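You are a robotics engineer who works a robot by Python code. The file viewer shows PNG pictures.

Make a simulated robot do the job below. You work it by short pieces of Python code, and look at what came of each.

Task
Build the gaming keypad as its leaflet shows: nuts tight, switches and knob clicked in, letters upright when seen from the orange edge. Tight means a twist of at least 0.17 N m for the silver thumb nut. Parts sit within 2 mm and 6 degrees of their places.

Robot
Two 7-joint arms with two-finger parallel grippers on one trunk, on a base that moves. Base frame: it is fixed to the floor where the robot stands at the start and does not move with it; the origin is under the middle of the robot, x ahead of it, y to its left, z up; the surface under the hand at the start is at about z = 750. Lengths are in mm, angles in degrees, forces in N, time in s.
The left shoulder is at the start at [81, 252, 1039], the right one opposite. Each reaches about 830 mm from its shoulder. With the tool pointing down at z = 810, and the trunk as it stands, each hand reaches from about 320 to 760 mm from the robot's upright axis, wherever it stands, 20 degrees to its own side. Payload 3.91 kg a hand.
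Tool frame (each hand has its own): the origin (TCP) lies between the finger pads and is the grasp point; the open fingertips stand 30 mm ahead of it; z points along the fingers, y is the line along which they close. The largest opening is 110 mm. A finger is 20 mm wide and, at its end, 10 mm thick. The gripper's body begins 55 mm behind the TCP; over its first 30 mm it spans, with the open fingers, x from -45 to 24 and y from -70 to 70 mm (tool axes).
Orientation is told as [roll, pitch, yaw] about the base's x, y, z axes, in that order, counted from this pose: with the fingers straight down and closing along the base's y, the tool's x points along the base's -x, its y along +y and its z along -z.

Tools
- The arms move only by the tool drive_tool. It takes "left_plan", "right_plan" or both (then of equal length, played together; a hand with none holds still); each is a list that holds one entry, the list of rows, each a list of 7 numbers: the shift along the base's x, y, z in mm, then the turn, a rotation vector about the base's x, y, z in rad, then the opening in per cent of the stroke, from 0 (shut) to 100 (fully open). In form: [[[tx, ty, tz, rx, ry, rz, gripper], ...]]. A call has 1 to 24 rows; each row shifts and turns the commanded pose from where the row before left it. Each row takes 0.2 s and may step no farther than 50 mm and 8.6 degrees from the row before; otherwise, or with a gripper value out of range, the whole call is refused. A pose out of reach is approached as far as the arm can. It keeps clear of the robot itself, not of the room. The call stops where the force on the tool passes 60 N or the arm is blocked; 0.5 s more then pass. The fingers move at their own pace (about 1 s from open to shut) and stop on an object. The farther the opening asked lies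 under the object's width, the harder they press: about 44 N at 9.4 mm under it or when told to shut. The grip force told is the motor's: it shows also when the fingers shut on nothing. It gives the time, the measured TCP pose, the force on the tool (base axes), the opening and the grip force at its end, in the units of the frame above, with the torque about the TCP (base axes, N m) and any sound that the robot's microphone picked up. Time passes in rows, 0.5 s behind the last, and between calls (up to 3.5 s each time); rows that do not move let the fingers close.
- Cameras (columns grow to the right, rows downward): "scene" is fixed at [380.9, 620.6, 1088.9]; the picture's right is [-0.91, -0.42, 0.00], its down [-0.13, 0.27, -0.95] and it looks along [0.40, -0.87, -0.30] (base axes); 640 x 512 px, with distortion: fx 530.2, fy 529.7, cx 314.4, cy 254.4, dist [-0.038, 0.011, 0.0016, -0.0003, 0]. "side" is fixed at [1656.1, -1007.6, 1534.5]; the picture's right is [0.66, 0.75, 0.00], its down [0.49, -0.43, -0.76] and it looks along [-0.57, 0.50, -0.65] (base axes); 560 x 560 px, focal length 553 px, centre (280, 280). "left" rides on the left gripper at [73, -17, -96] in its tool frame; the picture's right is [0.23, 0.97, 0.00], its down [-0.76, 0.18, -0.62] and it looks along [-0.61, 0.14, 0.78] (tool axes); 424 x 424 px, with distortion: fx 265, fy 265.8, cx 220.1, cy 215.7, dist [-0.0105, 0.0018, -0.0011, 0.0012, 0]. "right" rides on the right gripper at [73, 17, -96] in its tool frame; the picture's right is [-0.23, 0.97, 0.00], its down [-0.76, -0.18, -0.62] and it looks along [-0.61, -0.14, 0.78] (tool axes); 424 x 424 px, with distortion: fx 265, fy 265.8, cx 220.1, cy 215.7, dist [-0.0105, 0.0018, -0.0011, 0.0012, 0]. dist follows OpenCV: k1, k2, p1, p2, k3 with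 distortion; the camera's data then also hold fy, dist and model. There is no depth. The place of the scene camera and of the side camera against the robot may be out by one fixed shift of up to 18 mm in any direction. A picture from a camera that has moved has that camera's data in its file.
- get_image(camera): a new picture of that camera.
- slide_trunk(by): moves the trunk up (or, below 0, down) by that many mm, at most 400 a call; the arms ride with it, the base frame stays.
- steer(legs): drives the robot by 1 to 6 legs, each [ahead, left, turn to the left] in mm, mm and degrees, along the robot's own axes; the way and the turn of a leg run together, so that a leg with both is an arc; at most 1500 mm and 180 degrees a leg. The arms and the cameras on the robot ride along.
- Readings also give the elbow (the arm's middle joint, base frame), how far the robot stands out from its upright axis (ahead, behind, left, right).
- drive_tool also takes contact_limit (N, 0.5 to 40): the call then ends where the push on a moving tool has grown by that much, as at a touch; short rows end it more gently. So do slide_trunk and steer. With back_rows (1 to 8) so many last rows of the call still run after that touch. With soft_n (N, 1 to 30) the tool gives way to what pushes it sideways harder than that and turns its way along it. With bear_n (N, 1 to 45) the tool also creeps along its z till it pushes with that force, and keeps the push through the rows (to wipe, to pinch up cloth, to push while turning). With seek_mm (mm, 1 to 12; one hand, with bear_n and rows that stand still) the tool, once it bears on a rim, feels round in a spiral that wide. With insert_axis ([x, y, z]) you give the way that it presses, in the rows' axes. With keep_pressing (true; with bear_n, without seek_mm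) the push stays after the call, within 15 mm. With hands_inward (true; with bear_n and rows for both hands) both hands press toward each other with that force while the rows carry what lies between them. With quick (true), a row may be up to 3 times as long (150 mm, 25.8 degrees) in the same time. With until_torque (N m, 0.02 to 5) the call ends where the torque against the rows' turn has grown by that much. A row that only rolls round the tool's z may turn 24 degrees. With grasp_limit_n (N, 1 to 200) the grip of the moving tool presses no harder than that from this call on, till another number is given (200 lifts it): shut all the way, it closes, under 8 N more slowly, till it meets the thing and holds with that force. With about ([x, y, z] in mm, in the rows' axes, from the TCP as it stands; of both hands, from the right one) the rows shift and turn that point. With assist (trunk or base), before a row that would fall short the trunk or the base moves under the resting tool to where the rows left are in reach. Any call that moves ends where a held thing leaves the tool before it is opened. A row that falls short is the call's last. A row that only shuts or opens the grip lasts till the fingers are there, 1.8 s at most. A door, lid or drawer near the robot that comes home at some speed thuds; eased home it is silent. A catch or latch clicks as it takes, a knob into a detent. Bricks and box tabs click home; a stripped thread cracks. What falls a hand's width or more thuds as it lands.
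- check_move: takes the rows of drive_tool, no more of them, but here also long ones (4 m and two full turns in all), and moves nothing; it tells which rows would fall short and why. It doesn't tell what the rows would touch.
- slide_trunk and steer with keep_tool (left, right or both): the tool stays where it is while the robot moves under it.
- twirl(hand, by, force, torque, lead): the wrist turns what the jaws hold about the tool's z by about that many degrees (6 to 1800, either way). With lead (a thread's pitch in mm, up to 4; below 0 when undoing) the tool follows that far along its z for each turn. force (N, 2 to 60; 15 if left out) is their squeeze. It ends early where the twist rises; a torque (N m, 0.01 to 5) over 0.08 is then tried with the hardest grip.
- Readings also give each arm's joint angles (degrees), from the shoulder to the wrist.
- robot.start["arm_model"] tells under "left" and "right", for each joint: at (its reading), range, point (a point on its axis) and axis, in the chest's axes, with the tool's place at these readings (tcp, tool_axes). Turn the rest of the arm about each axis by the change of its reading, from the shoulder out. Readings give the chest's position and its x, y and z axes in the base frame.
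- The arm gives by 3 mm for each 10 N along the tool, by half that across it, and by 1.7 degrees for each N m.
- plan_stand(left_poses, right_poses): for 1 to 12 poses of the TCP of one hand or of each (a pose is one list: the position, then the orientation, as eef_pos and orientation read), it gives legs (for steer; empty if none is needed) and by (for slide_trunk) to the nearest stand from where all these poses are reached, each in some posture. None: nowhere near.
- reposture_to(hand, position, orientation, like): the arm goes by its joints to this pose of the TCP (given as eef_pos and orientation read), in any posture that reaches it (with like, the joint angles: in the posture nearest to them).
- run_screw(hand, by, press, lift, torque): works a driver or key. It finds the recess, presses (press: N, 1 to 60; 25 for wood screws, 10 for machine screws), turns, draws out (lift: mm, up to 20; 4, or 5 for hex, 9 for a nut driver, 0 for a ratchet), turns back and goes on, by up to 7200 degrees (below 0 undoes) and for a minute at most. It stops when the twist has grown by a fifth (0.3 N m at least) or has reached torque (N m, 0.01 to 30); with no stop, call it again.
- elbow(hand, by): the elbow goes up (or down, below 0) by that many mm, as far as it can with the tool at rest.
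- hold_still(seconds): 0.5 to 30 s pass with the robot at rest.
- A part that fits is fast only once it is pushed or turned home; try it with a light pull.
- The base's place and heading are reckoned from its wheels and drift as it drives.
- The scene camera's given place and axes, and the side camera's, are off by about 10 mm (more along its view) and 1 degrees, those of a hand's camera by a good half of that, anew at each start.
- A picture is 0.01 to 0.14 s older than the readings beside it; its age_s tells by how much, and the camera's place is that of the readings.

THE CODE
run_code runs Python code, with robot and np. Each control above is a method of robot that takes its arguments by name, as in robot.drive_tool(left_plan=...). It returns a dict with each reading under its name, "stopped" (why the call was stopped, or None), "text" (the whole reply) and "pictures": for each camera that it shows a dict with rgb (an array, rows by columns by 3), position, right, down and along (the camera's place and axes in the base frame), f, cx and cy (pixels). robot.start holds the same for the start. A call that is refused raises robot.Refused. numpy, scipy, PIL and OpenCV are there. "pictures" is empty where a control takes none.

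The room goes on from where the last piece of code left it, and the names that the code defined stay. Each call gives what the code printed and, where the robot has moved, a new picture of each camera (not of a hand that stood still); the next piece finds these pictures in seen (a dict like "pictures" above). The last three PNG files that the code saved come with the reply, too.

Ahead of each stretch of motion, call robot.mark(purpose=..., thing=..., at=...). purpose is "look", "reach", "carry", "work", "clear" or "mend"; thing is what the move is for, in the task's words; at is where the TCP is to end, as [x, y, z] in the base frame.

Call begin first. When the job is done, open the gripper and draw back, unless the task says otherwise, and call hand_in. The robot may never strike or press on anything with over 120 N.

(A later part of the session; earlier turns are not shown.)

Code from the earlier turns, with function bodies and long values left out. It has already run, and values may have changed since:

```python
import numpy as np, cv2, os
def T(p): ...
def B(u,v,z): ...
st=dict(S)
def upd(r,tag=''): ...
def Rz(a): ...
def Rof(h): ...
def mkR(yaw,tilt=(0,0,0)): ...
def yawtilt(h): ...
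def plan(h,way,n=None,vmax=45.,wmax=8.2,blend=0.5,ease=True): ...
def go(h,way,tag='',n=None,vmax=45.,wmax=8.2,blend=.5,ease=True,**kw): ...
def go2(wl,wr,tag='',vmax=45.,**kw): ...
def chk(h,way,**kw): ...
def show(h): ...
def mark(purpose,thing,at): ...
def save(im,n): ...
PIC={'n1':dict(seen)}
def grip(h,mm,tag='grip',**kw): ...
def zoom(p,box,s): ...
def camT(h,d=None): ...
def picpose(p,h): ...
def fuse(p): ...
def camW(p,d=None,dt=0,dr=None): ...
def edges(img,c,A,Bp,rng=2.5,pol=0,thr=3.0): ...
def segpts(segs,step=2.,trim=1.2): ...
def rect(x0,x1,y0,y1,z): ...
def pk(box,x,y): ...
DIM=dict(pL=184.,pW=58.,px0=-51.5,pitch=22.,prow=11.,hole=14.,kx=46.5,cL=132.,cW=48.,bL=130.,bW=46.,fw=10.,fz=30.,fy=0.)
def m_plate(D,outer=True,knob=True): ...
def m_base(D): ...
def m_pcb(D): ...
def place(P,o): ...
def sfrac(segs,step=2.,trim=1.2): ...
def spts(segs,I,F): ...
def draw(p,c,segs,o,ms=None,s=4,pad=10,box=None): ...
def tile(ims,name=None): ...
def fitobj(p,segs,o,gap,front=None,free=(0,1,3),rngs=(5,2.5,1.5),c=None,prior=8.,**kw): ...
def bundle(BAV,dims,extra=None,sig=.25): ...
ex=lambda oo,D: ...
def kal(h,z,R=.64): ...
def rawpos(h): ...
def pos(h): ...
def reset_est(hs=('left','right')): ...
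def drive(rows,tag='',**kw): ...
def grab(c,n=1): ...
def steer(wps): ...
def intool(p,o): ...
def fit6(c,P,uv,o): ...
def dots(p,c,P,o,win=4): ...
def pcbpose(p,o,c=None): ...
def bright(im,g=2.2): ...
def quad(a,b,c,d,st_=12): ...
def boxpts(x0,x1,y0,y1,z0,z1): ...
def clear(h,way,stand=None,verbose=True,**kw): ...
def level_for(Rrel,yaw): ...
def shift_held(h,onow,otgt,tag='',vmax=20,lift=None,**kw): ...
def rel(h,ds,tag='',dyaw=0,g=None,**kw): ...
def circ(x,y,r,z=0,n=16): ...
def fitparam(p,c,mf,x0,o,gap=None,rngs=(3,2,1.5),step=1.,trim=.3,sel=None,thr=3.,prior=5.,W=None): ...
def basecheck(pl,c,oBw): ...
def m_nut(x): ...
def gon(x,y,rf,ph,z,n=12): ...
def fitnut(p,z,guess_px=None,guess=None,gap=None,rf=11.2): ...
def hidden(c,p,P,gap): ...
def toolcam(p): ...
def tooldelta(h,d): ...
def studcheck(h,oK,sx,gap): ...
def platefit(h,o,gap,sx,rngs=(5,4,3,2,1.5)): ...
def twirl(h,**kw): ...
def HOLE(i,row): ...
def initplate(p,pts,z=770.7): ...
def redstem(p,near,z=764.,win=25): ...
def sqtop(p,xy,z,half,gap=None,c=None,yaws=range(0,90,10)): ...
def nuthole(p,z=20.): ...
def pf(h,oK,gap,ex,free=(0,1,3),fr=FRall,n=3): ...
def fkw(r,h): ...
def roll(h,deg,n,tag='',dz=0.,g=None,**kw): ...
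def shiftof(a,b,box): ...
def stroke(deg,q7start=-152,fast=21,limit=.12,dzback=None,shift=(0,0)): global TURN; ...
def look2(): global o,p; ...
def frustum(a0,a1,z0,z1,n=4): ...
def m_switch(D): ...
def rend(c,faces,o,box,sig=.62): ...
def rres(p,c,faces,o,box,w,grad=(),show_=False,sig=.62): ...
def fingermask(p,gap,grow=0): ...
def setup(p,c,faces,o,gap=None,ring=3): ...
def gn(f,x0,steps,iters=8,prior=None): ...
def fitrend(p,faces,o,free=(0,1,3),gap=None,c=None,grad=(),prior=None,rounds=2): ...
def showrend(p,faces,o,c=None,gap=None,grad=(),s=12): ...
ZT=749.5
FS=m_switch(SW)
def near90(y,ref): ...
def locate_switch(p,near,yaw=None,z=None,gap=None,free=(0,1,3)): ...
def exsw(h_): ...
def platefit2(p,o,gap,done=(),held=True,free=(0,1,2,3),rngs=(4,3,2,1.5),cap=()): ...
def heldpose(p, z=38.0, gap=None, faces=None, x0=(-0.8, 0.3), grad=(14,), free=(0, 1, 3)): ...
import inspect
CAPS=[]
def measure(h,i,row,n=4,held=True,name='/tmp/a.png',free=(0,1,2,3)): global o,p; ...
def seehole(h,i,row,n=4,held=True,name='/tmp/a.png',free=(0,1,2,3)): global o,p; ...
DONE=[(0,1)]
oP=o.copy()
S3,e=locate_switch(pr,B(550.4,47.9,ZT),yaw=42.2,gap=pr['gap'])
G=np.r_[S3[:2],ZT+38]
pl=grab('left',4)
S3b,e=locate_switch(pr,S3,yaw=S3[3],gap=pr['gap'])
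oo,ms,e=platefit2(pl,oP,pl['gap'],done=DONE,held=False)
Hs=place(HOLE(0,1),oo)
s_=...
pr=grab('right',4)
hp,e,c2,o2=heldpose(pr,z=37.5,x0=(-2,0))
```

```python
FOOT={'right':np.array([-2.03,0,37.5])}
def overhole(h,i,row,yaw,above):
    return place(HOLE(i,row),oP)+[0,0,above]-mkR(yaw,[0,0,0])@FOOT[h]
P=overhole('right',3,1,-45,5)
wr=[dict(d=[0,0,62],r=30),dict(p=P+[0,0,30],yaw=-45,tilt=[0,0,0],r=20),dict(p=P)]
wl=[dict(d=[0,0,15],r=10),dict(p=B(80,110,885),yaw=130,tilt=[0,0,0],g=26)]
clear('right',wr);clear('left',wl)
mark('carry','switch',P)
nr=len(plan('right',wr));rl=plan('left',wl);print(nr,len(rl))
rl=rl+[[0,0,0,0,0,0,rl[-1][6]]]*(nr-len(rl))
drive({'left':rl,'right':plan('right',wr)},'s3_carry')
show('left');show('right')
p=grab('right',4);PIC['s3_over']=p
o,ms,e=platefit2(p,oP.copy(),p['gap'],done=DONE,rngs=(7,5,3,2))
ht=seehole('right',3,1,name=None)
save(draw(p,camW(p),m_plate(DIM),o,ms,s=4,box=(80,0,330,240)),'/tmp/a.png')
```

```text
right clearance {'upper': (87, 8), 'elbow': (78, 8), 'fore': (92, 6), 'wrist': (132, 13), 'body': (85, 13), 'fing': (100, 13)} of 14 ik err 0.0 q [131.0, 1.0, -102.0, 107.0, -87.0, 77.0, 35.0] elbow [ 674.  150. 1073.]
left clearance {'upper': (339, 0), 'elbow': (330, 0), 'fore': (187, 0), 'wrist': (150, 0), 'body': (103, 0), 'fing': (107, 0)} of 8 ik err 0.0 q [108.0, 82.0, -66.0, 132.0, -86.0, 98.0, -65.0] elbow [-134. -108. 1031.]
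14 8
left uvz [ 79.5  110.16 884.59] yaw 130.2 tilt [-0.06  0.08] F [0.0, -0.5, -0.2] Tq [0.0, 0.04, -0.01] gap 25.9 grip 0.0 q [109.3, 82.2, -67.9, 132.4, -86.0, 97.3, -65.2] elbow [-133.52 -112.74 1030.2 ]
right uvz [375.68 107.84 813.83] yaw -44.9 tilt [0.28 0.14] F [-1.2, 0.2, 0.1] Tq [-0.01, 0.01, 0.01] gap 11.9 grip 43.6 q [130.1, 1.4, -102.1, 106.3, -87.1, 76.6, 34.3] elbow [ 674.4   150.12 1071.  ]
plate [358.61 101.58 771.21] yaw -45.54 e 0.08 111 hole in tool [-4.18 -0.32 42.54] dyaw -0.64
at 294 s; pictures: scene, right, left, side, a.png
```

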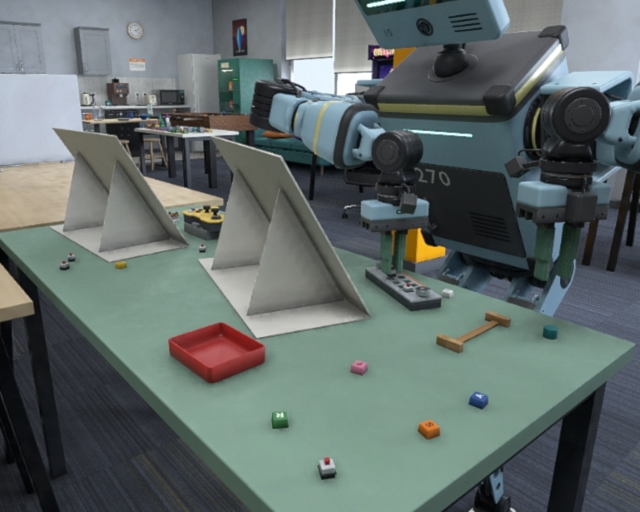

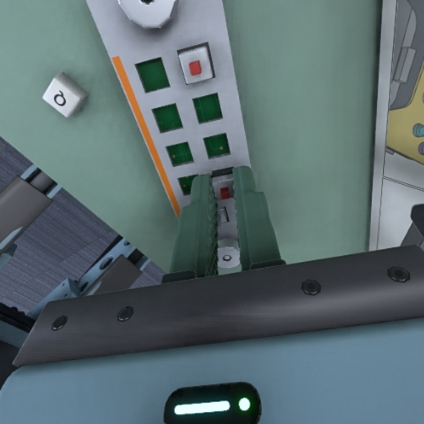

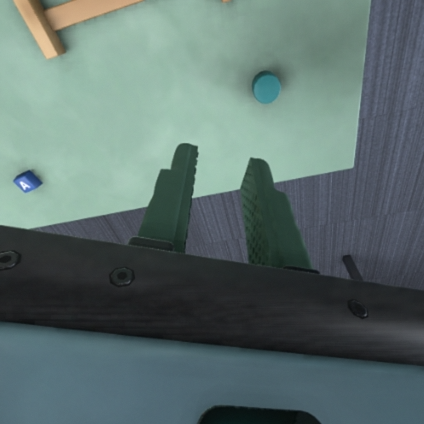

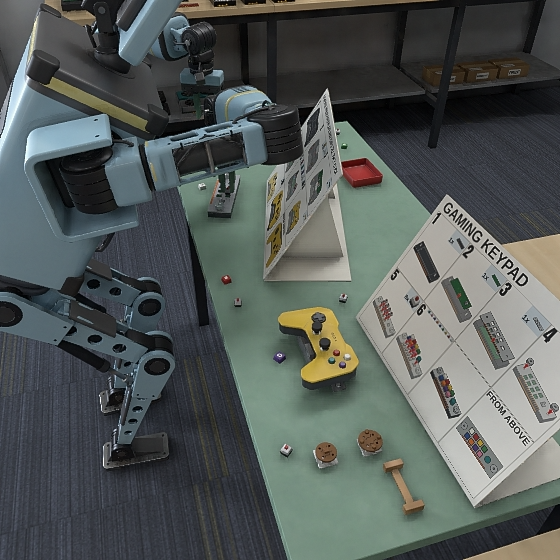

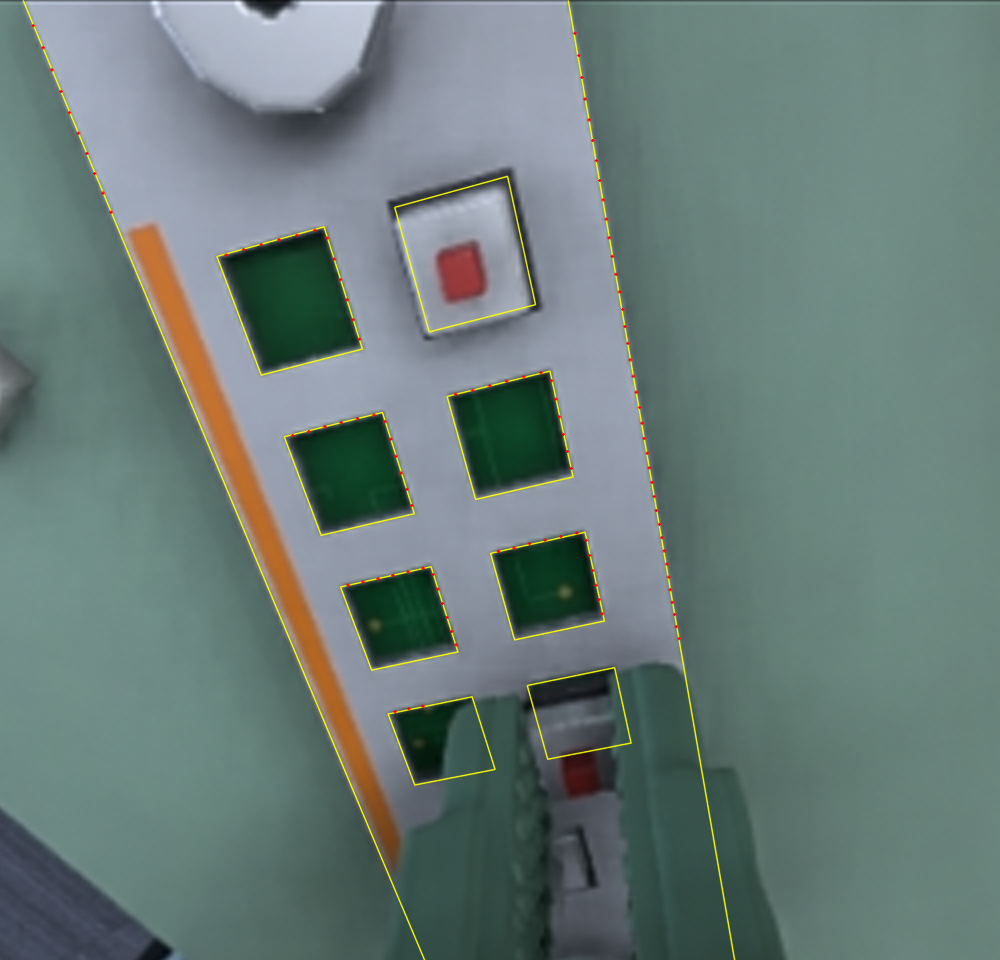

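```python
def herr(h,ht): return ht-FOOT[h]
def lower_in(h,i,row,ht,tag,depth=5.0,above=1.8):
    global oP
    e=herr(h,ht);dy=((o[3]-yawtilt(h)[0]+45)%90)-45
    mark('carry','switch',pos(h)+Rof(h)@(e+[0,0,depth]))
    if np.linalg.norm(e[:2])>.9 or e[2]>4:
        rel(h,[Rof(h)@(e-[0,0,above])*f for f in(.6,.4)],tag+'_low',dyaw=dy if abs(dy)>.5 else 0)
        ht=seehole(h,i,row,name=None);e=herr(h,ht);print('err',e.round(2))
    if np.linalg.norm(e[:2])>1.6: print('too far off');return ht
    l=Rof(h)@np.r_[e[:2]*.75,0];dz=e[2]+depth;a=max(e[2]-1,0.3)
    n=int(np.ceil((dz-a)/1.5))
    rel(h,[l+[0,0,-a]]+[[0,0,-(dz-a)/n]]*n,tag+'_in',contact_limit=8)
    show(h);ht=seehole(h,i,row,name=None);print('err',herr(h,ht).round(2));return ht
ht=lower_in('right',3,1,ht,'s3')
```

```text
plate [359.13 101.73 771.52] yaw -45.49 e 0.09 110 hole in tool [-2.4  -0.51 39.59] dyaw -0.19
err [-0.37 -0.51  2.09]
right uvz [378.23 106.94 804.29] yaw -45.3 tilt [0.28 0.14] F [0.0, 0.4, 1.3] Tq [-0.01, 0.01, 0.01] gap 11.9 grip 43.3 q [129.2, 1.7, -103.0, 106.7, -88.3, 75.9, 35.1] elbow [ 675.56  151.2  1069.  ]
plate [358.97 101.88 771.85] yaw -45.54 e 0.09 107 hole in tool [-1.69 -0.19 32.67] dyaw -0.24
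err [ 0.34 -0.19 -4.83]
at 296 s; pictures: scene, right, side
```

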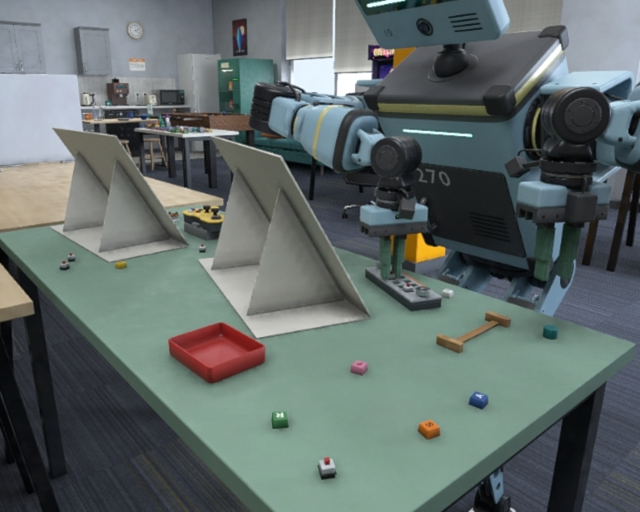

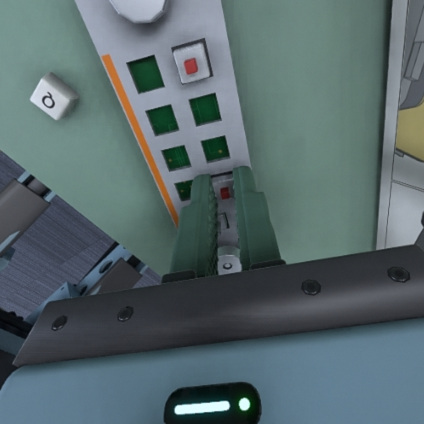

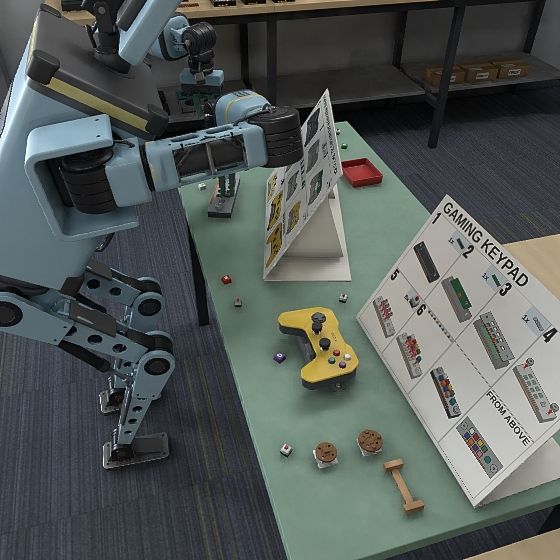

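```python
def press(h,thing,N=20,n=4):
    mark('work',thing,pos(h)+[0,0,-1])
    r=rel(h,[[0,0,0]]*n,'press',bear_n=N);show(h)
    return 'snap' in r['text'] or 'click' in r['text']
def pull(h,thing,Ft=-2.5):
    mark('work',thing,pos(h)+[0,0,.5])
    for k in range(3):
        F=st[h+'_force'][2]
        if F<-1.5:break
        dz=min(9,(F-Ft)/(2.9 if k==0 else 3.2));z0=pos(h)[2]
        rel(h,[[0,0,dz/3]]*3,'pull');print('up %.1f'%dz,end=' ');show(h)
        if k>0 and pos(h)[2]-z0>2.5:break
if press('right','switch'):
    pull('right','switch')
ht=seehole('right',3,1,name=None);print(herr('right',ht))
```

```text
>> heard: snap
right uvz [378.56 106.78 803.11] yaw -45.3 tilt [0.35 0.07] F [1.8, -1.2, 19.3] Tq [-0.06, -0.1, -0.02] gap 11.9 grip 44.0 q [129.0, 1.6, -103.1, 106.6, -88.6, 75.9, 35.2] elbow [ 675.71  148.95 1065.9 ]
up 7.5 right uvz [378.52 106.87 803.25] yaw -45.3 tilt [0.28 0.14] F [0.1, 0.3, 2.2] Tq [0.01, -0.07, 0.01] gap 11.9 grip 44.3 q [129.0, 1.7, -103.0, 106.7, -88.6, 76.0, 35.2] elbow [ 675.71  148.95 1065.9 ]
up 1.5 right uvz [378.52 106.87 803.21] yaw -45.3 tilt [0.21 0.07] F [1.7, 1.8, -1.9] Tq [0.07, -0.11, -0.01] gap 11.9 grip 44.1 q [129.0, 1.6, -103.0, 106.7, -88.6, 76.0, 35.3] elbow [ 675.71  148.95 1065.9 ]
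plate [359.16 102.3  771.32] yaw -45.53 e 0.09 107 hole in tool [-1.47  0.04 31.49] dyaw -0.23
[ 0.56  0.04 -6.01]
at 298 s; pictures: scene, side
```

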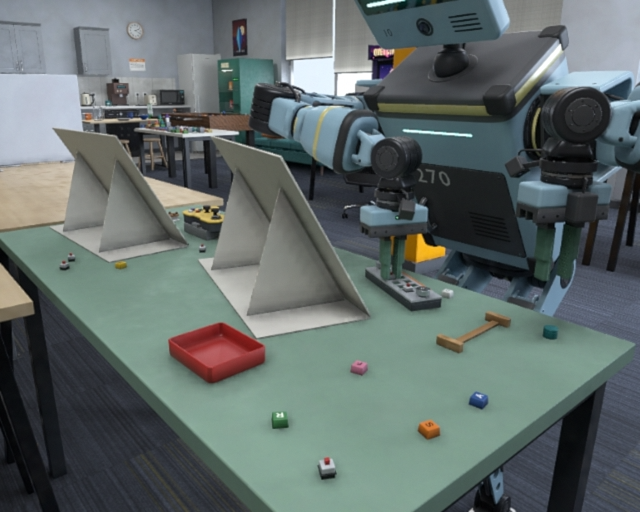

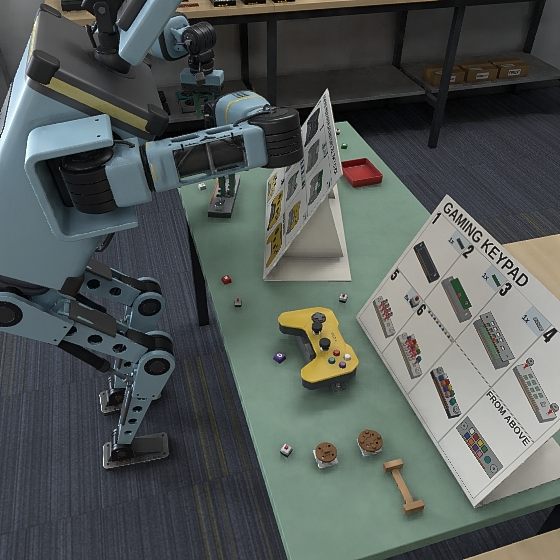

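```python
DONE=[(0,1),(3,1)];oR=o.copy()
for k in('s3_pre','s3_held'):
    q=PIC[k];S4,e=locate_switch(q,B(770,47,ZT));print(k,T(S4[:3]),S4[3],e)
q=PIC['s3_pre'];S4,e=locate_switch(q,B(770,47,ZT))
save(showrend(q,FS,S4,grad=(14,)),'/tmp/a.png')
for y in (S4[3]-90,S4[3]%90-90,S4[3]%90):
    w=[dict(d=[0,0,35],r=20),dict(p=np.r_[S4[:2],ZT+80],yaw=y,tilt=[0,0,0],g=24),dict(p=np.r_[S4[:2],ZT+38])]
    print(y);clear('right',w);print(chk('right',w)[:300])
```

```text
s3_pre [773.46  43.7  749.5 ] 51.42157543812671 4.374538167919417
s3_held [775.44  44.35 749.5 ] 51.46622477338837 5.8906187749522045
-38.57842456187329
right clearance {'upper': (88, 1), 'elbow': (79, 1), 'fore': (90, 2), 'wrist': (98, 11), 'body': (57, 8), 'fing': (62, 8)} of 12 ik err 21.9 q [160.0, 80.0, -145.0, 142.0, -98.0, 75.0, -16.0] elbow [1021. -108. 1065.]
right hand would fall short: row 8, 9, 10 (row 8: joint 4 at its end (1 is at the shoulder); short by 39.0 mm and 1.0 degrees; the last pose is in reach with the trunk moved by 50.0 mm; with assist the robot looks for a place from which the rows are in reach)
-38.57842456187329
right clearance {'upper': (88, 1), 'elbow': (79, 1), 'fore': (90, 2), 'wrist': (98, 11), 'body': (57, 8), 'fing': (62, 8)} of 12 ik err 21.9 q [160.0, 80.0, -145.0, 142.0, -98.0, 75.0, -16.0] elbow [1021. -108. 1065.]
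right hand would fall short: row 8, 9, 10 (row 8: joint 4 at its end (1 is at the shoulder); short by 39.0 mm and 1.0 degrees; the last pose is in reach with the trunk moved by 50.0 mm; with assist the robot looks for a place from which the rows are in reach)
51.42157543812671
right clearance {'upper': (85, 2), 'elbow': (76, 2), 'fore': (88, 3), 'wrist': (98, 14), 'body': (60, 14), 'fing': (67, 10)} of 15 ik err 22.2 q [160.0, 80.0, -145.0, 142.0, -98.0, 75.0, -106.0] elbow [1021. -108. 1065.]
right hand would fall short: row 10, 11, 12, 13 (row 10: joint 4 at its end (1 is at the shoulder); short by 31.0 mm and 7.0 degrees; the last pose is in reach with the trunk moved by 50.0 mm; with assist the robot looks for a place from which the rows are in reach)
at 298 s; pictures: scene, side, a.png
```

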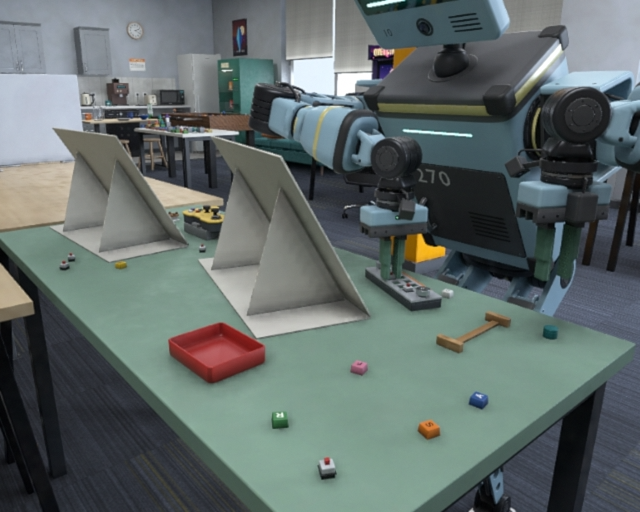

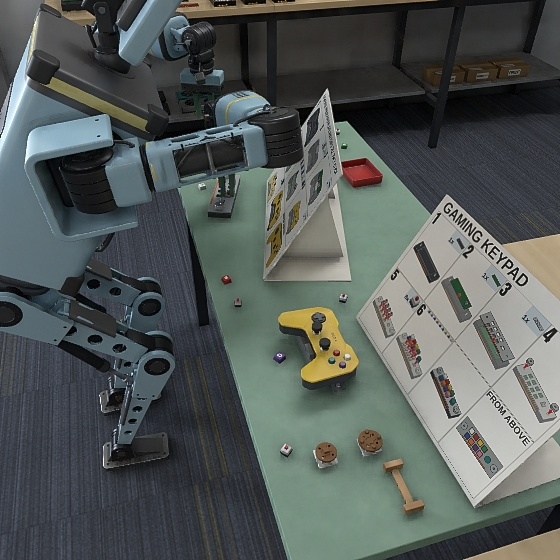

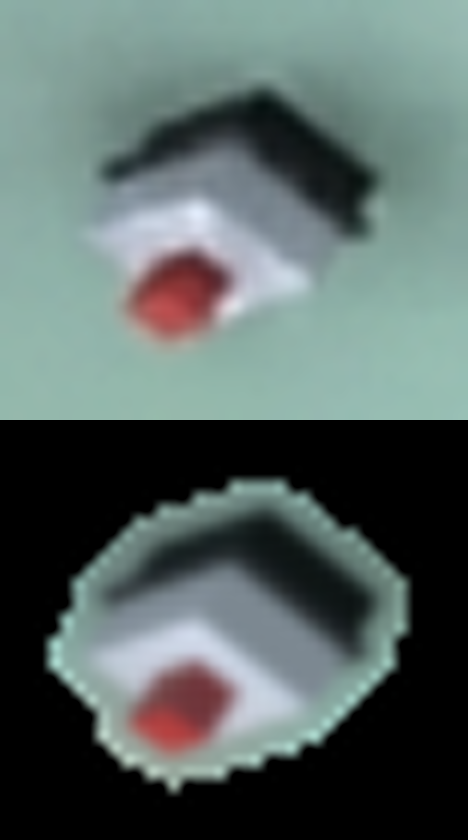

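```python
mark('clear','switch',pos('right')+[0,0,70])
grip('right',23)
r=upd(robot.slide_trunk(by=70),'trunk');reset_est();print(r['stopped']);show('right');show('left');print(st['chest position'],T(st['chest position']),st['chest axes'])
w=[dict(p=np.r_[S4[:2],ZT+80],yaw=-38.6,tilt=[0,0,0],g=24),dict(p=np.r_[S4[:2],ZT+38])]
clear('right',w);print(chk('right',w)[:300])
w=[dict(p=B(680,70,860),r=150),dict(p=np.r_[S4[:2],ZT+72],yaw=-38.6,tilt=[0,0,0],g=24),dict(p=np.r_[S4[:2],ZT+38])]
clear('right',w);print(chk('right',w)[:300])
```

```text
None
right uvz [378.81 107.44 873.1 ] yaw -45.4 tilt [ 0.21 -0.07] F [0.3, 0.2, 0.7] Tq [-0.01, 0.02, -0.03] gap 22.6 grip 0.0 q [114.3, 3.4, -93.5, 104.9, -95.8, 87.5, 32.7] elbow [ 686.25  139.59 1077.2 ]
left uvz [ 79.13 110.06 954.3 ] yaw 130.2 tilt [-0.08 -0.06] F [0.3, -0.4, -0.6] Tq [-0.01, 0.0, -0.02] gap 25.9 grip 0.2 q [76.6, 75.8, -35.5, 130.1, -89.2, 105.9, -65.6] elbow [-122.65 -105.25 1058.4 ]
[575.7, -610.6, 1118.9] [ 444.12 -210.25 1118.9 ] [[0.3619, 0.7949, -0.4871], [-0.9101, 0.4143, 0.0], [0.2018, 0.4433, 0.8733]]
right clearance {'upper': (88, 1), 'elbow': (79, 1), 'fore': (94, 2), 'wrist': (98, 11), 'body': (59, 8), 'fing': (64, 8)} of 12 ik err 4.9 q [114.0, 80.0, -116.0, 139.0, -115.0, 71.0, -12.0] elbow [1018. -107. 1089.]
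every row is in reach
right clearance {'upper': (89, 1), 'elbow': (80, 1), 'fore': (95, 1), 'wrist': (98, 11), 'body': (56, 8), 'fing': (62, 8)} of 12 ik err 2.6 q [108.0, 80.0, -110.0, 139.0, -115.0, 72.0, -13.0] elbow [1019. -110. 1084.]
every row is in reach
at 301 s; pictures: scene, right, left, side
```

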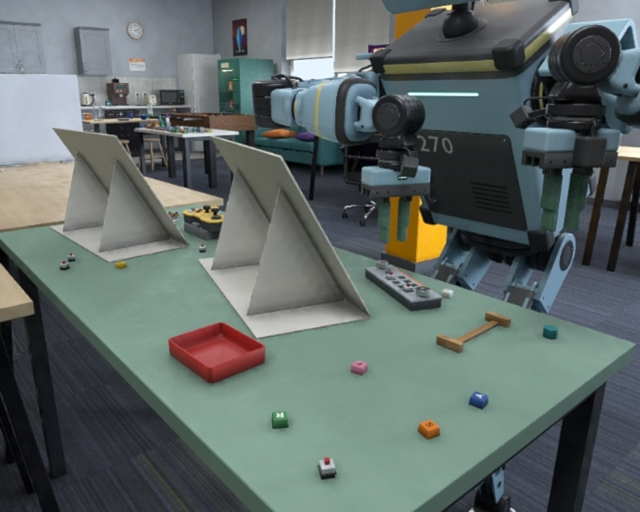

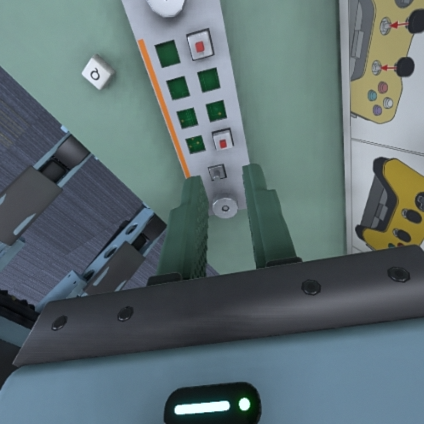

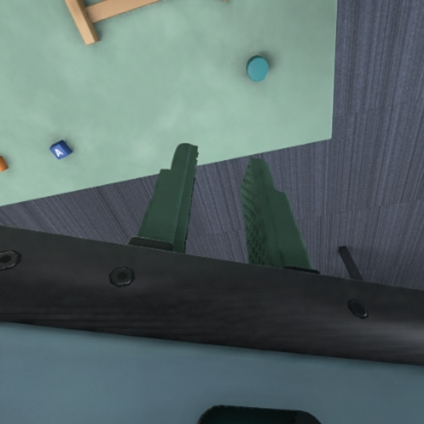

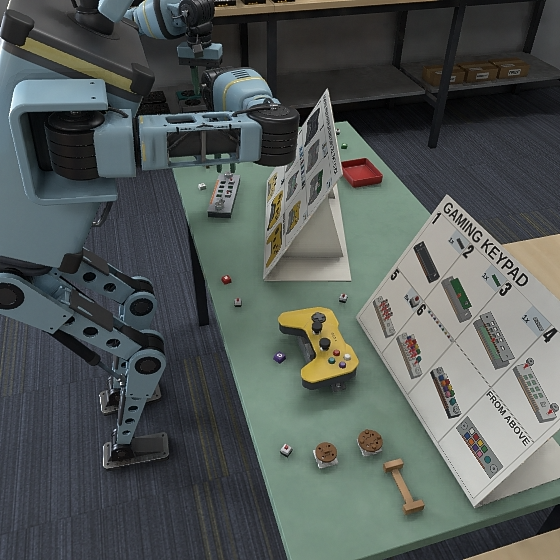

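```python
P=np.r_[S4[:2],ZT+66]
mark('reach','switch',np.r_[S4[:2],ZT+38])
go('right',[dict(p=P+[0,0,14],yaw=-38.6,tilt=[0,0,0],g=22,r=14),dict(p=P)],'s4_pre')
show('right')
pr=grab('right',4);PIC['s4_pre']=pr
S4,e=locate_switch(pr,S4,yaw=-38.6,gap=pr['gap']);print(T(S4[:3]),S4[3],e,intool(pr,S4))
tile([showrend(pr,FS,S4,gap=pr['gap'],grad=(14,)),cv2.resize(pr['rgb'],None,fx=2,fy=2)],'/tmp/a.png')
```

```text
right uvz [774.33  43.87 815.67] yaw -38.4 tilt [-0.39  0.31] F [-0.2, 0.1, -0.6] Tq [-0.01, 0.02, -0.01] gap 22.6 grip 0.1 q [108.7, 82.2, -103.6, 141.2, -109.6, 76.5, -14.5] elbow [1022.26 -120.41 1089.5 ]
[771.02  43.16 749.5 ] -38.70614271725179 5.117645918343187 [ 3.27 -0.57 66.16]
at 303 s; pictures: scene, right, side, a.png
```

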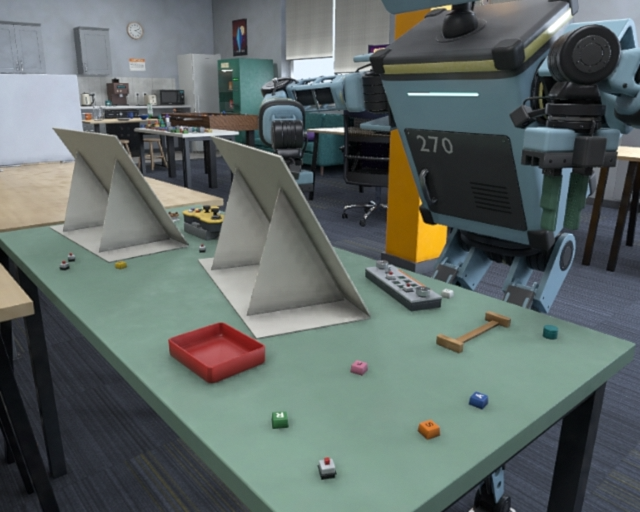

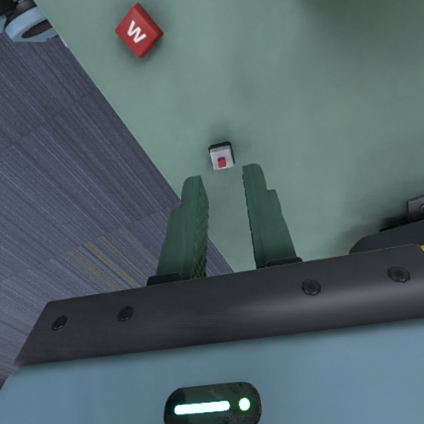

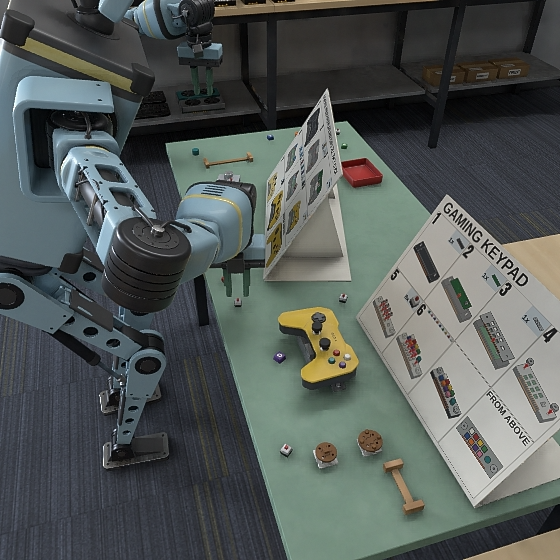

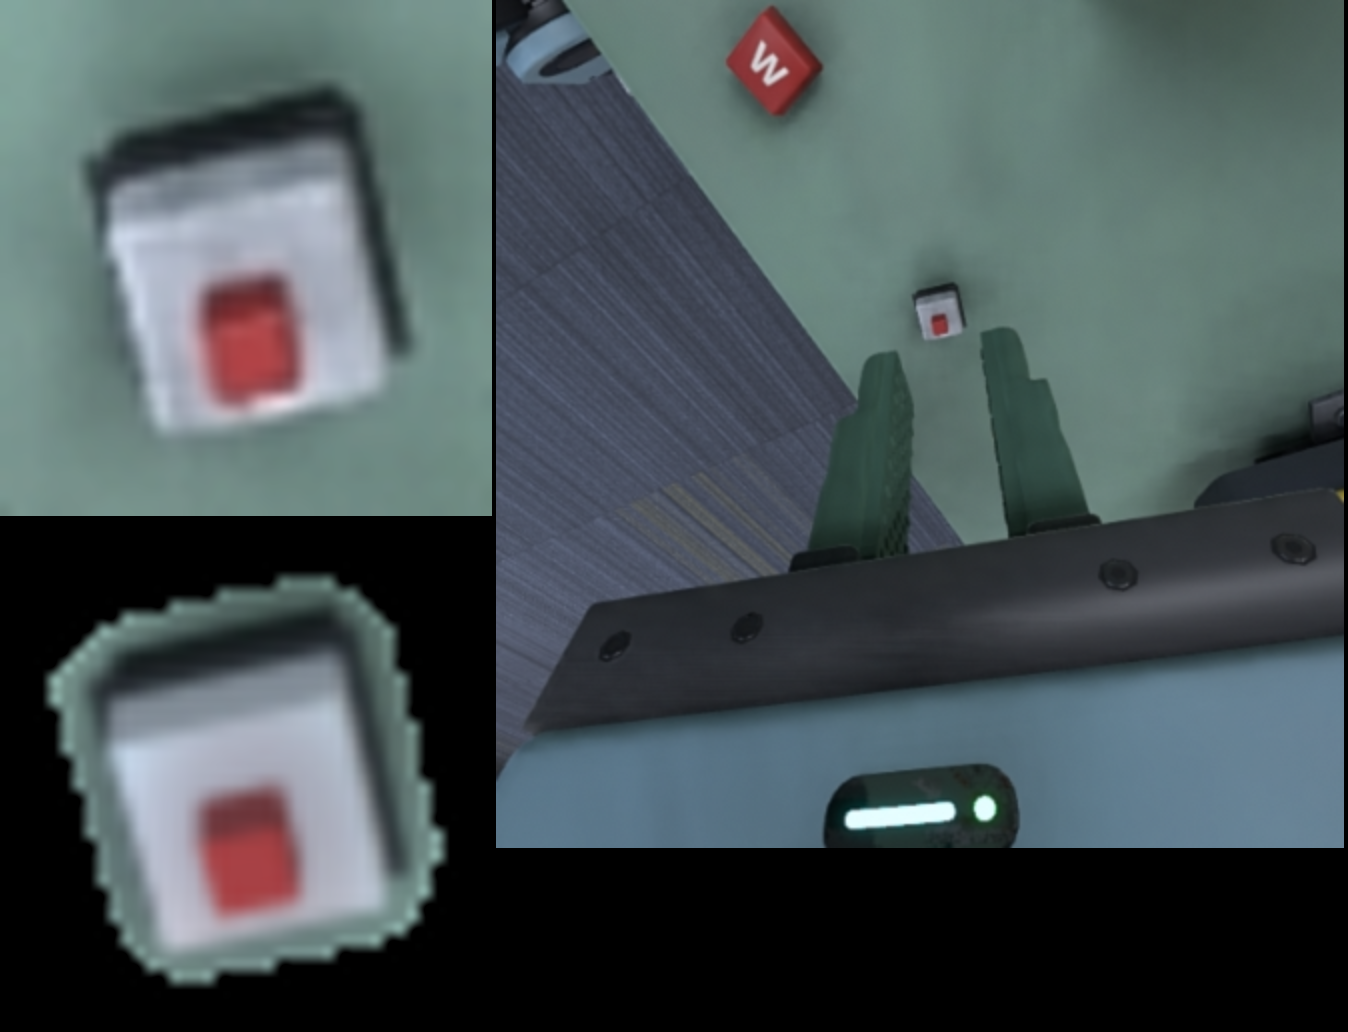

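```python
def pick_sw(h,S,tag,z=38.,g=21,y0=None):
    y0={'left':.4,'right':0.}[h] if y0 is None else y0
    yaw=near90(S[3],yawtilt(h)[0])
    G=np.r_[S[:2],ZT+z]-mkR(yaw,[0,0,0])@[0,y0,0]
    mark('reach','switch',G)
    go(h,[dict(p=G+[0,0,12],yaw=yaw,tilt=[0,0,0],g=g,r=6),dict(p=G)],tag+'_down',vmax=16)
    q=grab(h,2);Sb,e=locate_switch(q,S,yaw=yaw,gap=q['gap']);it=intool(q,Sb);print('in tool',it.round(2),'F',st[h+'_force'])
    if abs(it[1]-y0)>3 or abs(it[0])>4.5 or st[h+'_force'][2]>4: print('NOT CLOSING');return None
    grip(h,0);show(h)
    q=grab(h,4);PIC[tag+'_held']=q;zz=pos(h)[2]-ZT
    hp,e,c2,o2=heldpose(q,z=zz,x0=(it[0],y0));print('held',hp.round(2),e)
    save(showrend(q,FS,o2,c=c2,gap=q['gap'],grad=(14,)),'/tmp/a.png')
    FOOT[h]=np.array([hp[0]+.4,hp[1],zz]);return hp
pick_sw('right',S4,'s4')
```

```text
in tool [-0.95 -0.21 37.93] F [0.2, 0.0, 0.0]
right uvz [770.48  43.88 787.42] yaw -39.0 tilt [0.34 0.11] F [0.0, 0.1, 1.3] Tq [-0.01, 0.03, -0.01] gap 11.6 grip 43.5 q [104.7, 79.9, -105.4, 139.4, -115.1, 73.0, -11.8] elbow [1019.42 -109.39 1080.6 ]
held [-1.03 -0.08 37.92 -1.53] 3.655219459863773
at 305 s; pictures: scene, right, side, a.png
```

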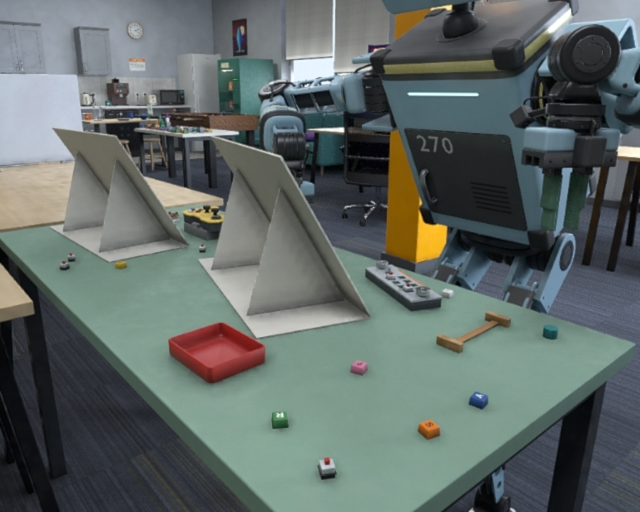

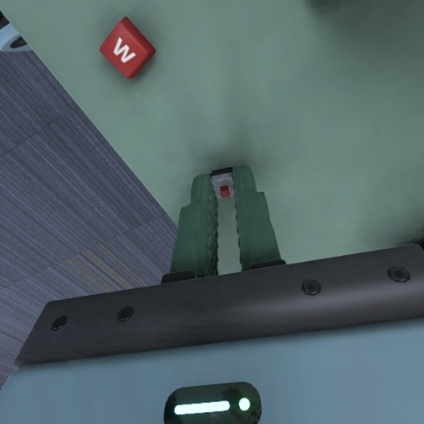

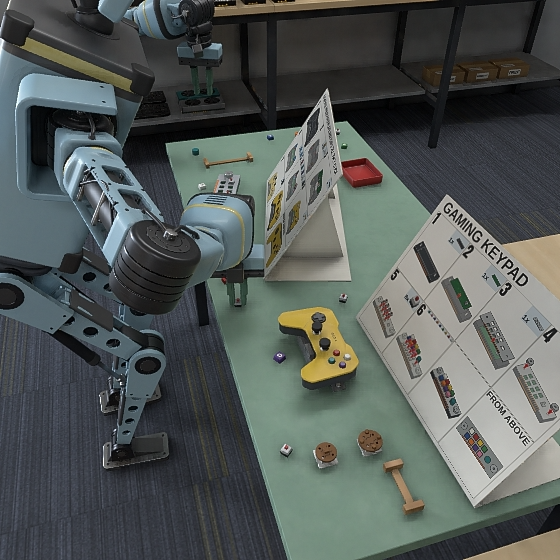

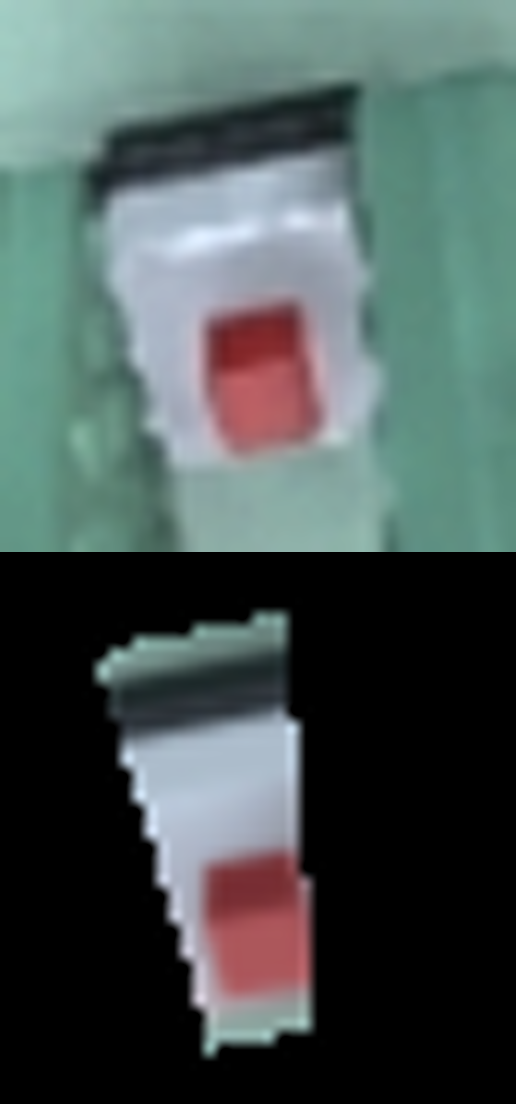

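```python
oP=oR.copy();oP[:3]=B(359.1,101.9,771.45);oP[3]=-45.52
def carry_to(h,i,row,yaw,via=(),above=5,tag='carry',thing='switch',up=62,**kw):
    global o,p
    P=overhole(h,i,row,yaw,above)
    w=[dict(d=[0,0,up],r=35)]+list(via)+[dict(p=P+[0,0,30],yaw=yaw,tilt=[0,0,0],r=20),dict(p=P)]
    b=clear(h,w);t=chk(h,w);print(t[:200])
    assert min(v[0] for v in b.values())>25 and 'every row' in t
    mark('carry',thing,P);go(h,w,tag,**kw);show(h)
    p=grab(h,4);PIC[tag]=p
    o,ms,e=platefit2(p,oP.copy(),p['gap'],done=DONE,rngs=(7,5,3,2),cap=CAPS)
    ht=seehole(h,i,row,name=None);print('err',herr(h,ht).round(2))
    o_,ms,e=platefit2(p,o,p['gap'],done=DONE,cap=CAPS)
    save(draw(p,camW(p),m_plate(DIM),o,ms,s=4,box=(80,0,330,240) if h=='right' else (150,0,400,240)),'/tmp/a.png')
    return ht
ht=carry_to('right',2,1,-45.4,tag='s4_over',via=[dict(p=B(680,62,848),r=60)],up=45)
```

```text
right clearance {'upper': (84, 9), 'elbow': (75, 9), 'fore': (88, 8), 'wrist': (106, 0), 'body': (63, 2), 'fing': (74, 2)} of 13 ik err 5.3 q [109.0, -0.0, -99.0, 97.0, -101.0, 83.0, 30.0] elbow [ 664.  134. 1048.]
every row is in reach
right uvz [356.25 115.71 815.74] yaw -45.3 tilt [-0.14 -0.14] F [-0.2, -0.3, 0.7] Tq [-0.01, -0.03, 0.02] gap 11.6 grip 44.3 q [108.0, -0.8, -97.1, 96.4, -101.6, 84.6, 29.3] elbow [ 660.62  132.39 1040.8 ]
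plate [359.01 101.67 772.45] yaw -45.67 e 0.09 120 hole in tool [-3.65 -0.08 43.92] dyaw -0.37
err [-3.03 -0.01  6.  ]
at 308 s; pictures: scene, right, side, a.png
```

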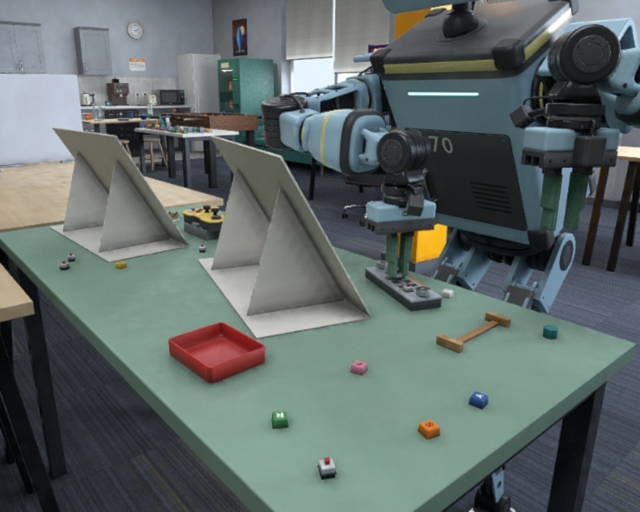

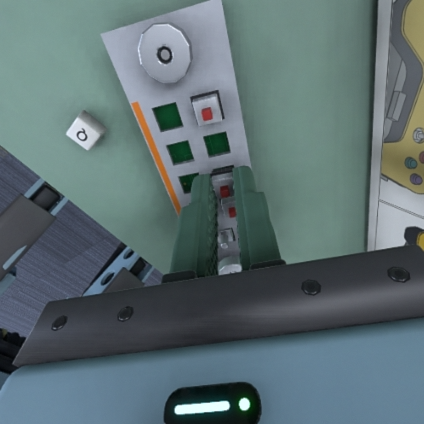

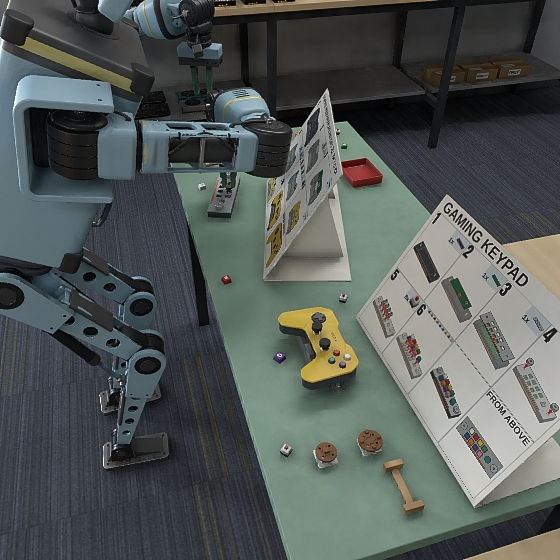

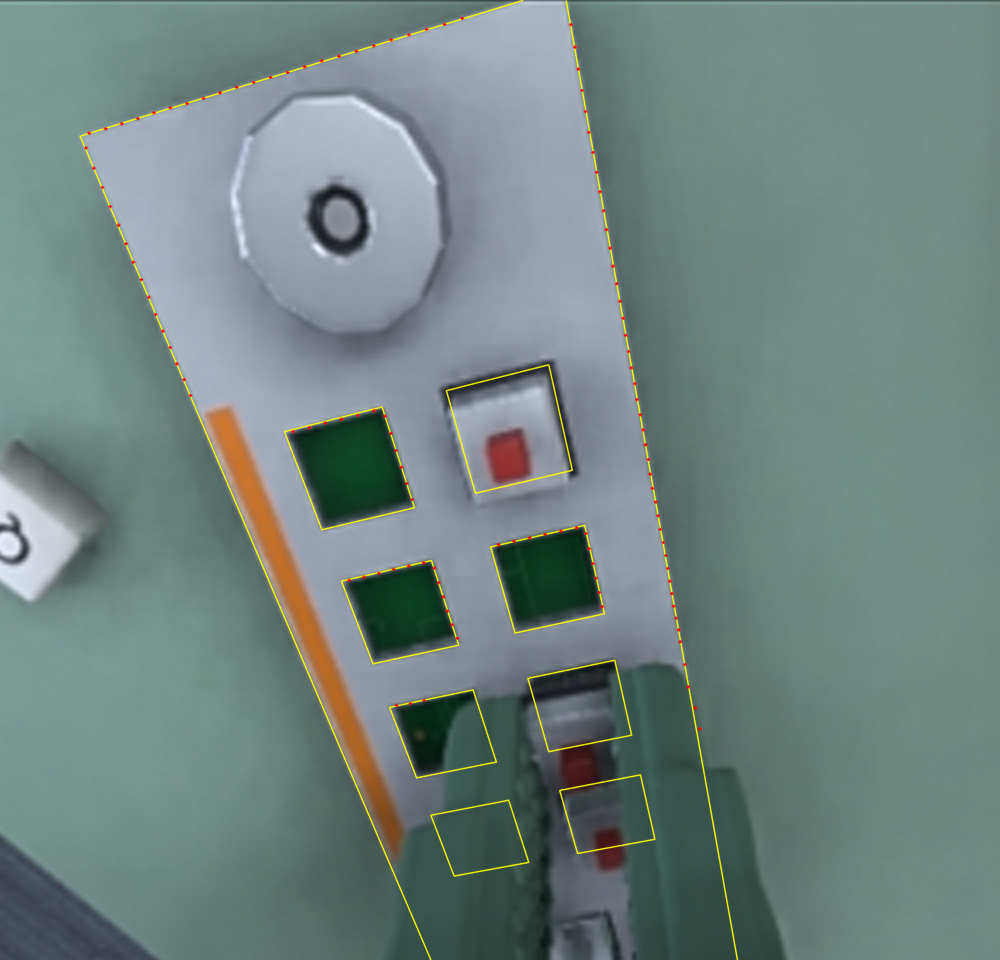

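```python
def seat_sw(h,i,row,ht,tag):
    ht=lower_in(h,i,row,ht,tag)
    if herr(h,ht)[2]>-3.2: print('NOT IN');return False
    if not press(h,'switch'): print('NO SNAP');return False
    pull(h,'switch')
    ht=seehole(h,i,row,name=None);print('err',herr(h,ht).round(2))
    if st[h+'_force'][2]<-1.4 and herr(h,ht)[2]<-4.5: DONE.append((i,row));return True
    return False
def pull(h,thing,Ft=-3):
    mark('work',thing,pos(h)+[0,0,.5])
    for k in range(3):
        F=st[h+'_force'][2]
        if F<-1.5:break
        dz=min(9.5,(F-Ft)/(2.5 if k==0 else 3.0));z0=pos(h)[2]
        rel(h,[[0,0,dz/3]]*3,'pull');print('up %.1f'%dz,end=' ');show(h)
        if pos(h)[2]-z0>2.5:break
print(seat_sw('right',2,1,ht,'s4'))
```

```text
plate [358.63 102.21 772.6 ] yaw -45.68 e 0.10 118 hole in tool [ 0.17  0.14 38.92] dyaw -0.38
err [0.79 0.21 1.  ]
right uvz [358.04 113.46 807.59] yaw -45.3 tilt [-0.07 -0.21] F [0.8, 1.4, 6.3] Tq [-0.02, -0.03, 0.04] gap 11.6 grip 43.8 q [107.3, -0.3, -97.8, 97.0, -102.6, 84.1, 29.6] elbow [ 664.25  133.61 1037.1 ]
plate [359.18 101.84 771.54] yaw -45.74 e 0.07 116 hole in tool [ 0.14  0.89 36.1 ] dyaw -0.44
err [ 0.77  0.97 -1.82]
NOT IN
False
at 310 s; pictures: scene, right, side
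```

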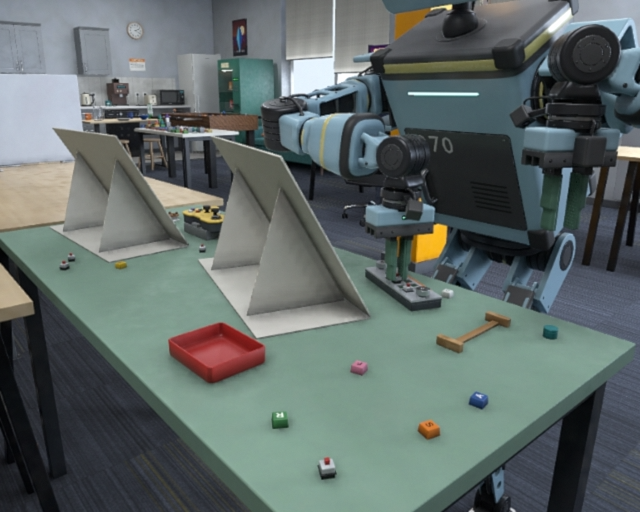

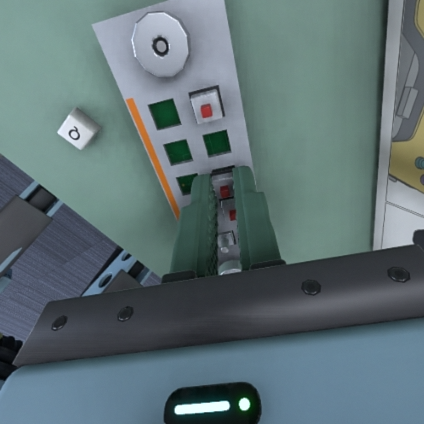

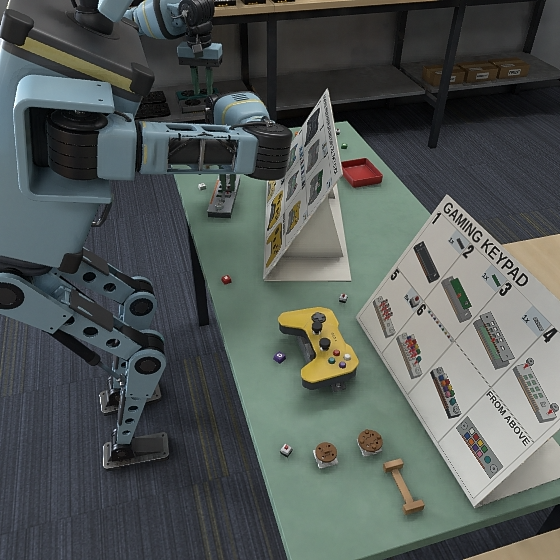

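```python
e=herr('right',ht) if False else intool(p,place(HOLE(2,1),o))-FOOT['right']
l=Rof('right')@np.r_[e[:2]*.9,0]
mark('work','switch',pos('right')+l+[0,0,-4.3])
rel('right',[l*.5+[0,0,1.7],l*.5,[0,0,-1],[0,0,-1.2],[0,0,-1.2]],'s4_in2',contact_limit=8)
show('right');ht=seehole('right',2,1,name=None);print(herr('right',ht))
```

```text
>> heard: snap
right uvz [359.56 113.72 805.11] yaw -45.3 tilt [-0.   -0.14] F [-0.5, 2.8, 4.4] Tq [0.09, 0.05, 0.02] gap 11.6 grip 44.5 q [107.1, -0.3, -98.1, 96.8, -102.9, 83.7, 29.5] elbow [ 660.91  132.96 1038.4 ]
plate [359.62 101.97 772.32] yaw -45.71 e 0.09 116 hole in tool [-0.22  0.36 33.01] dyaw -0.41
[ 0.41  0.44 -4.91]
at 311 s; pictures: scene, right, side
```

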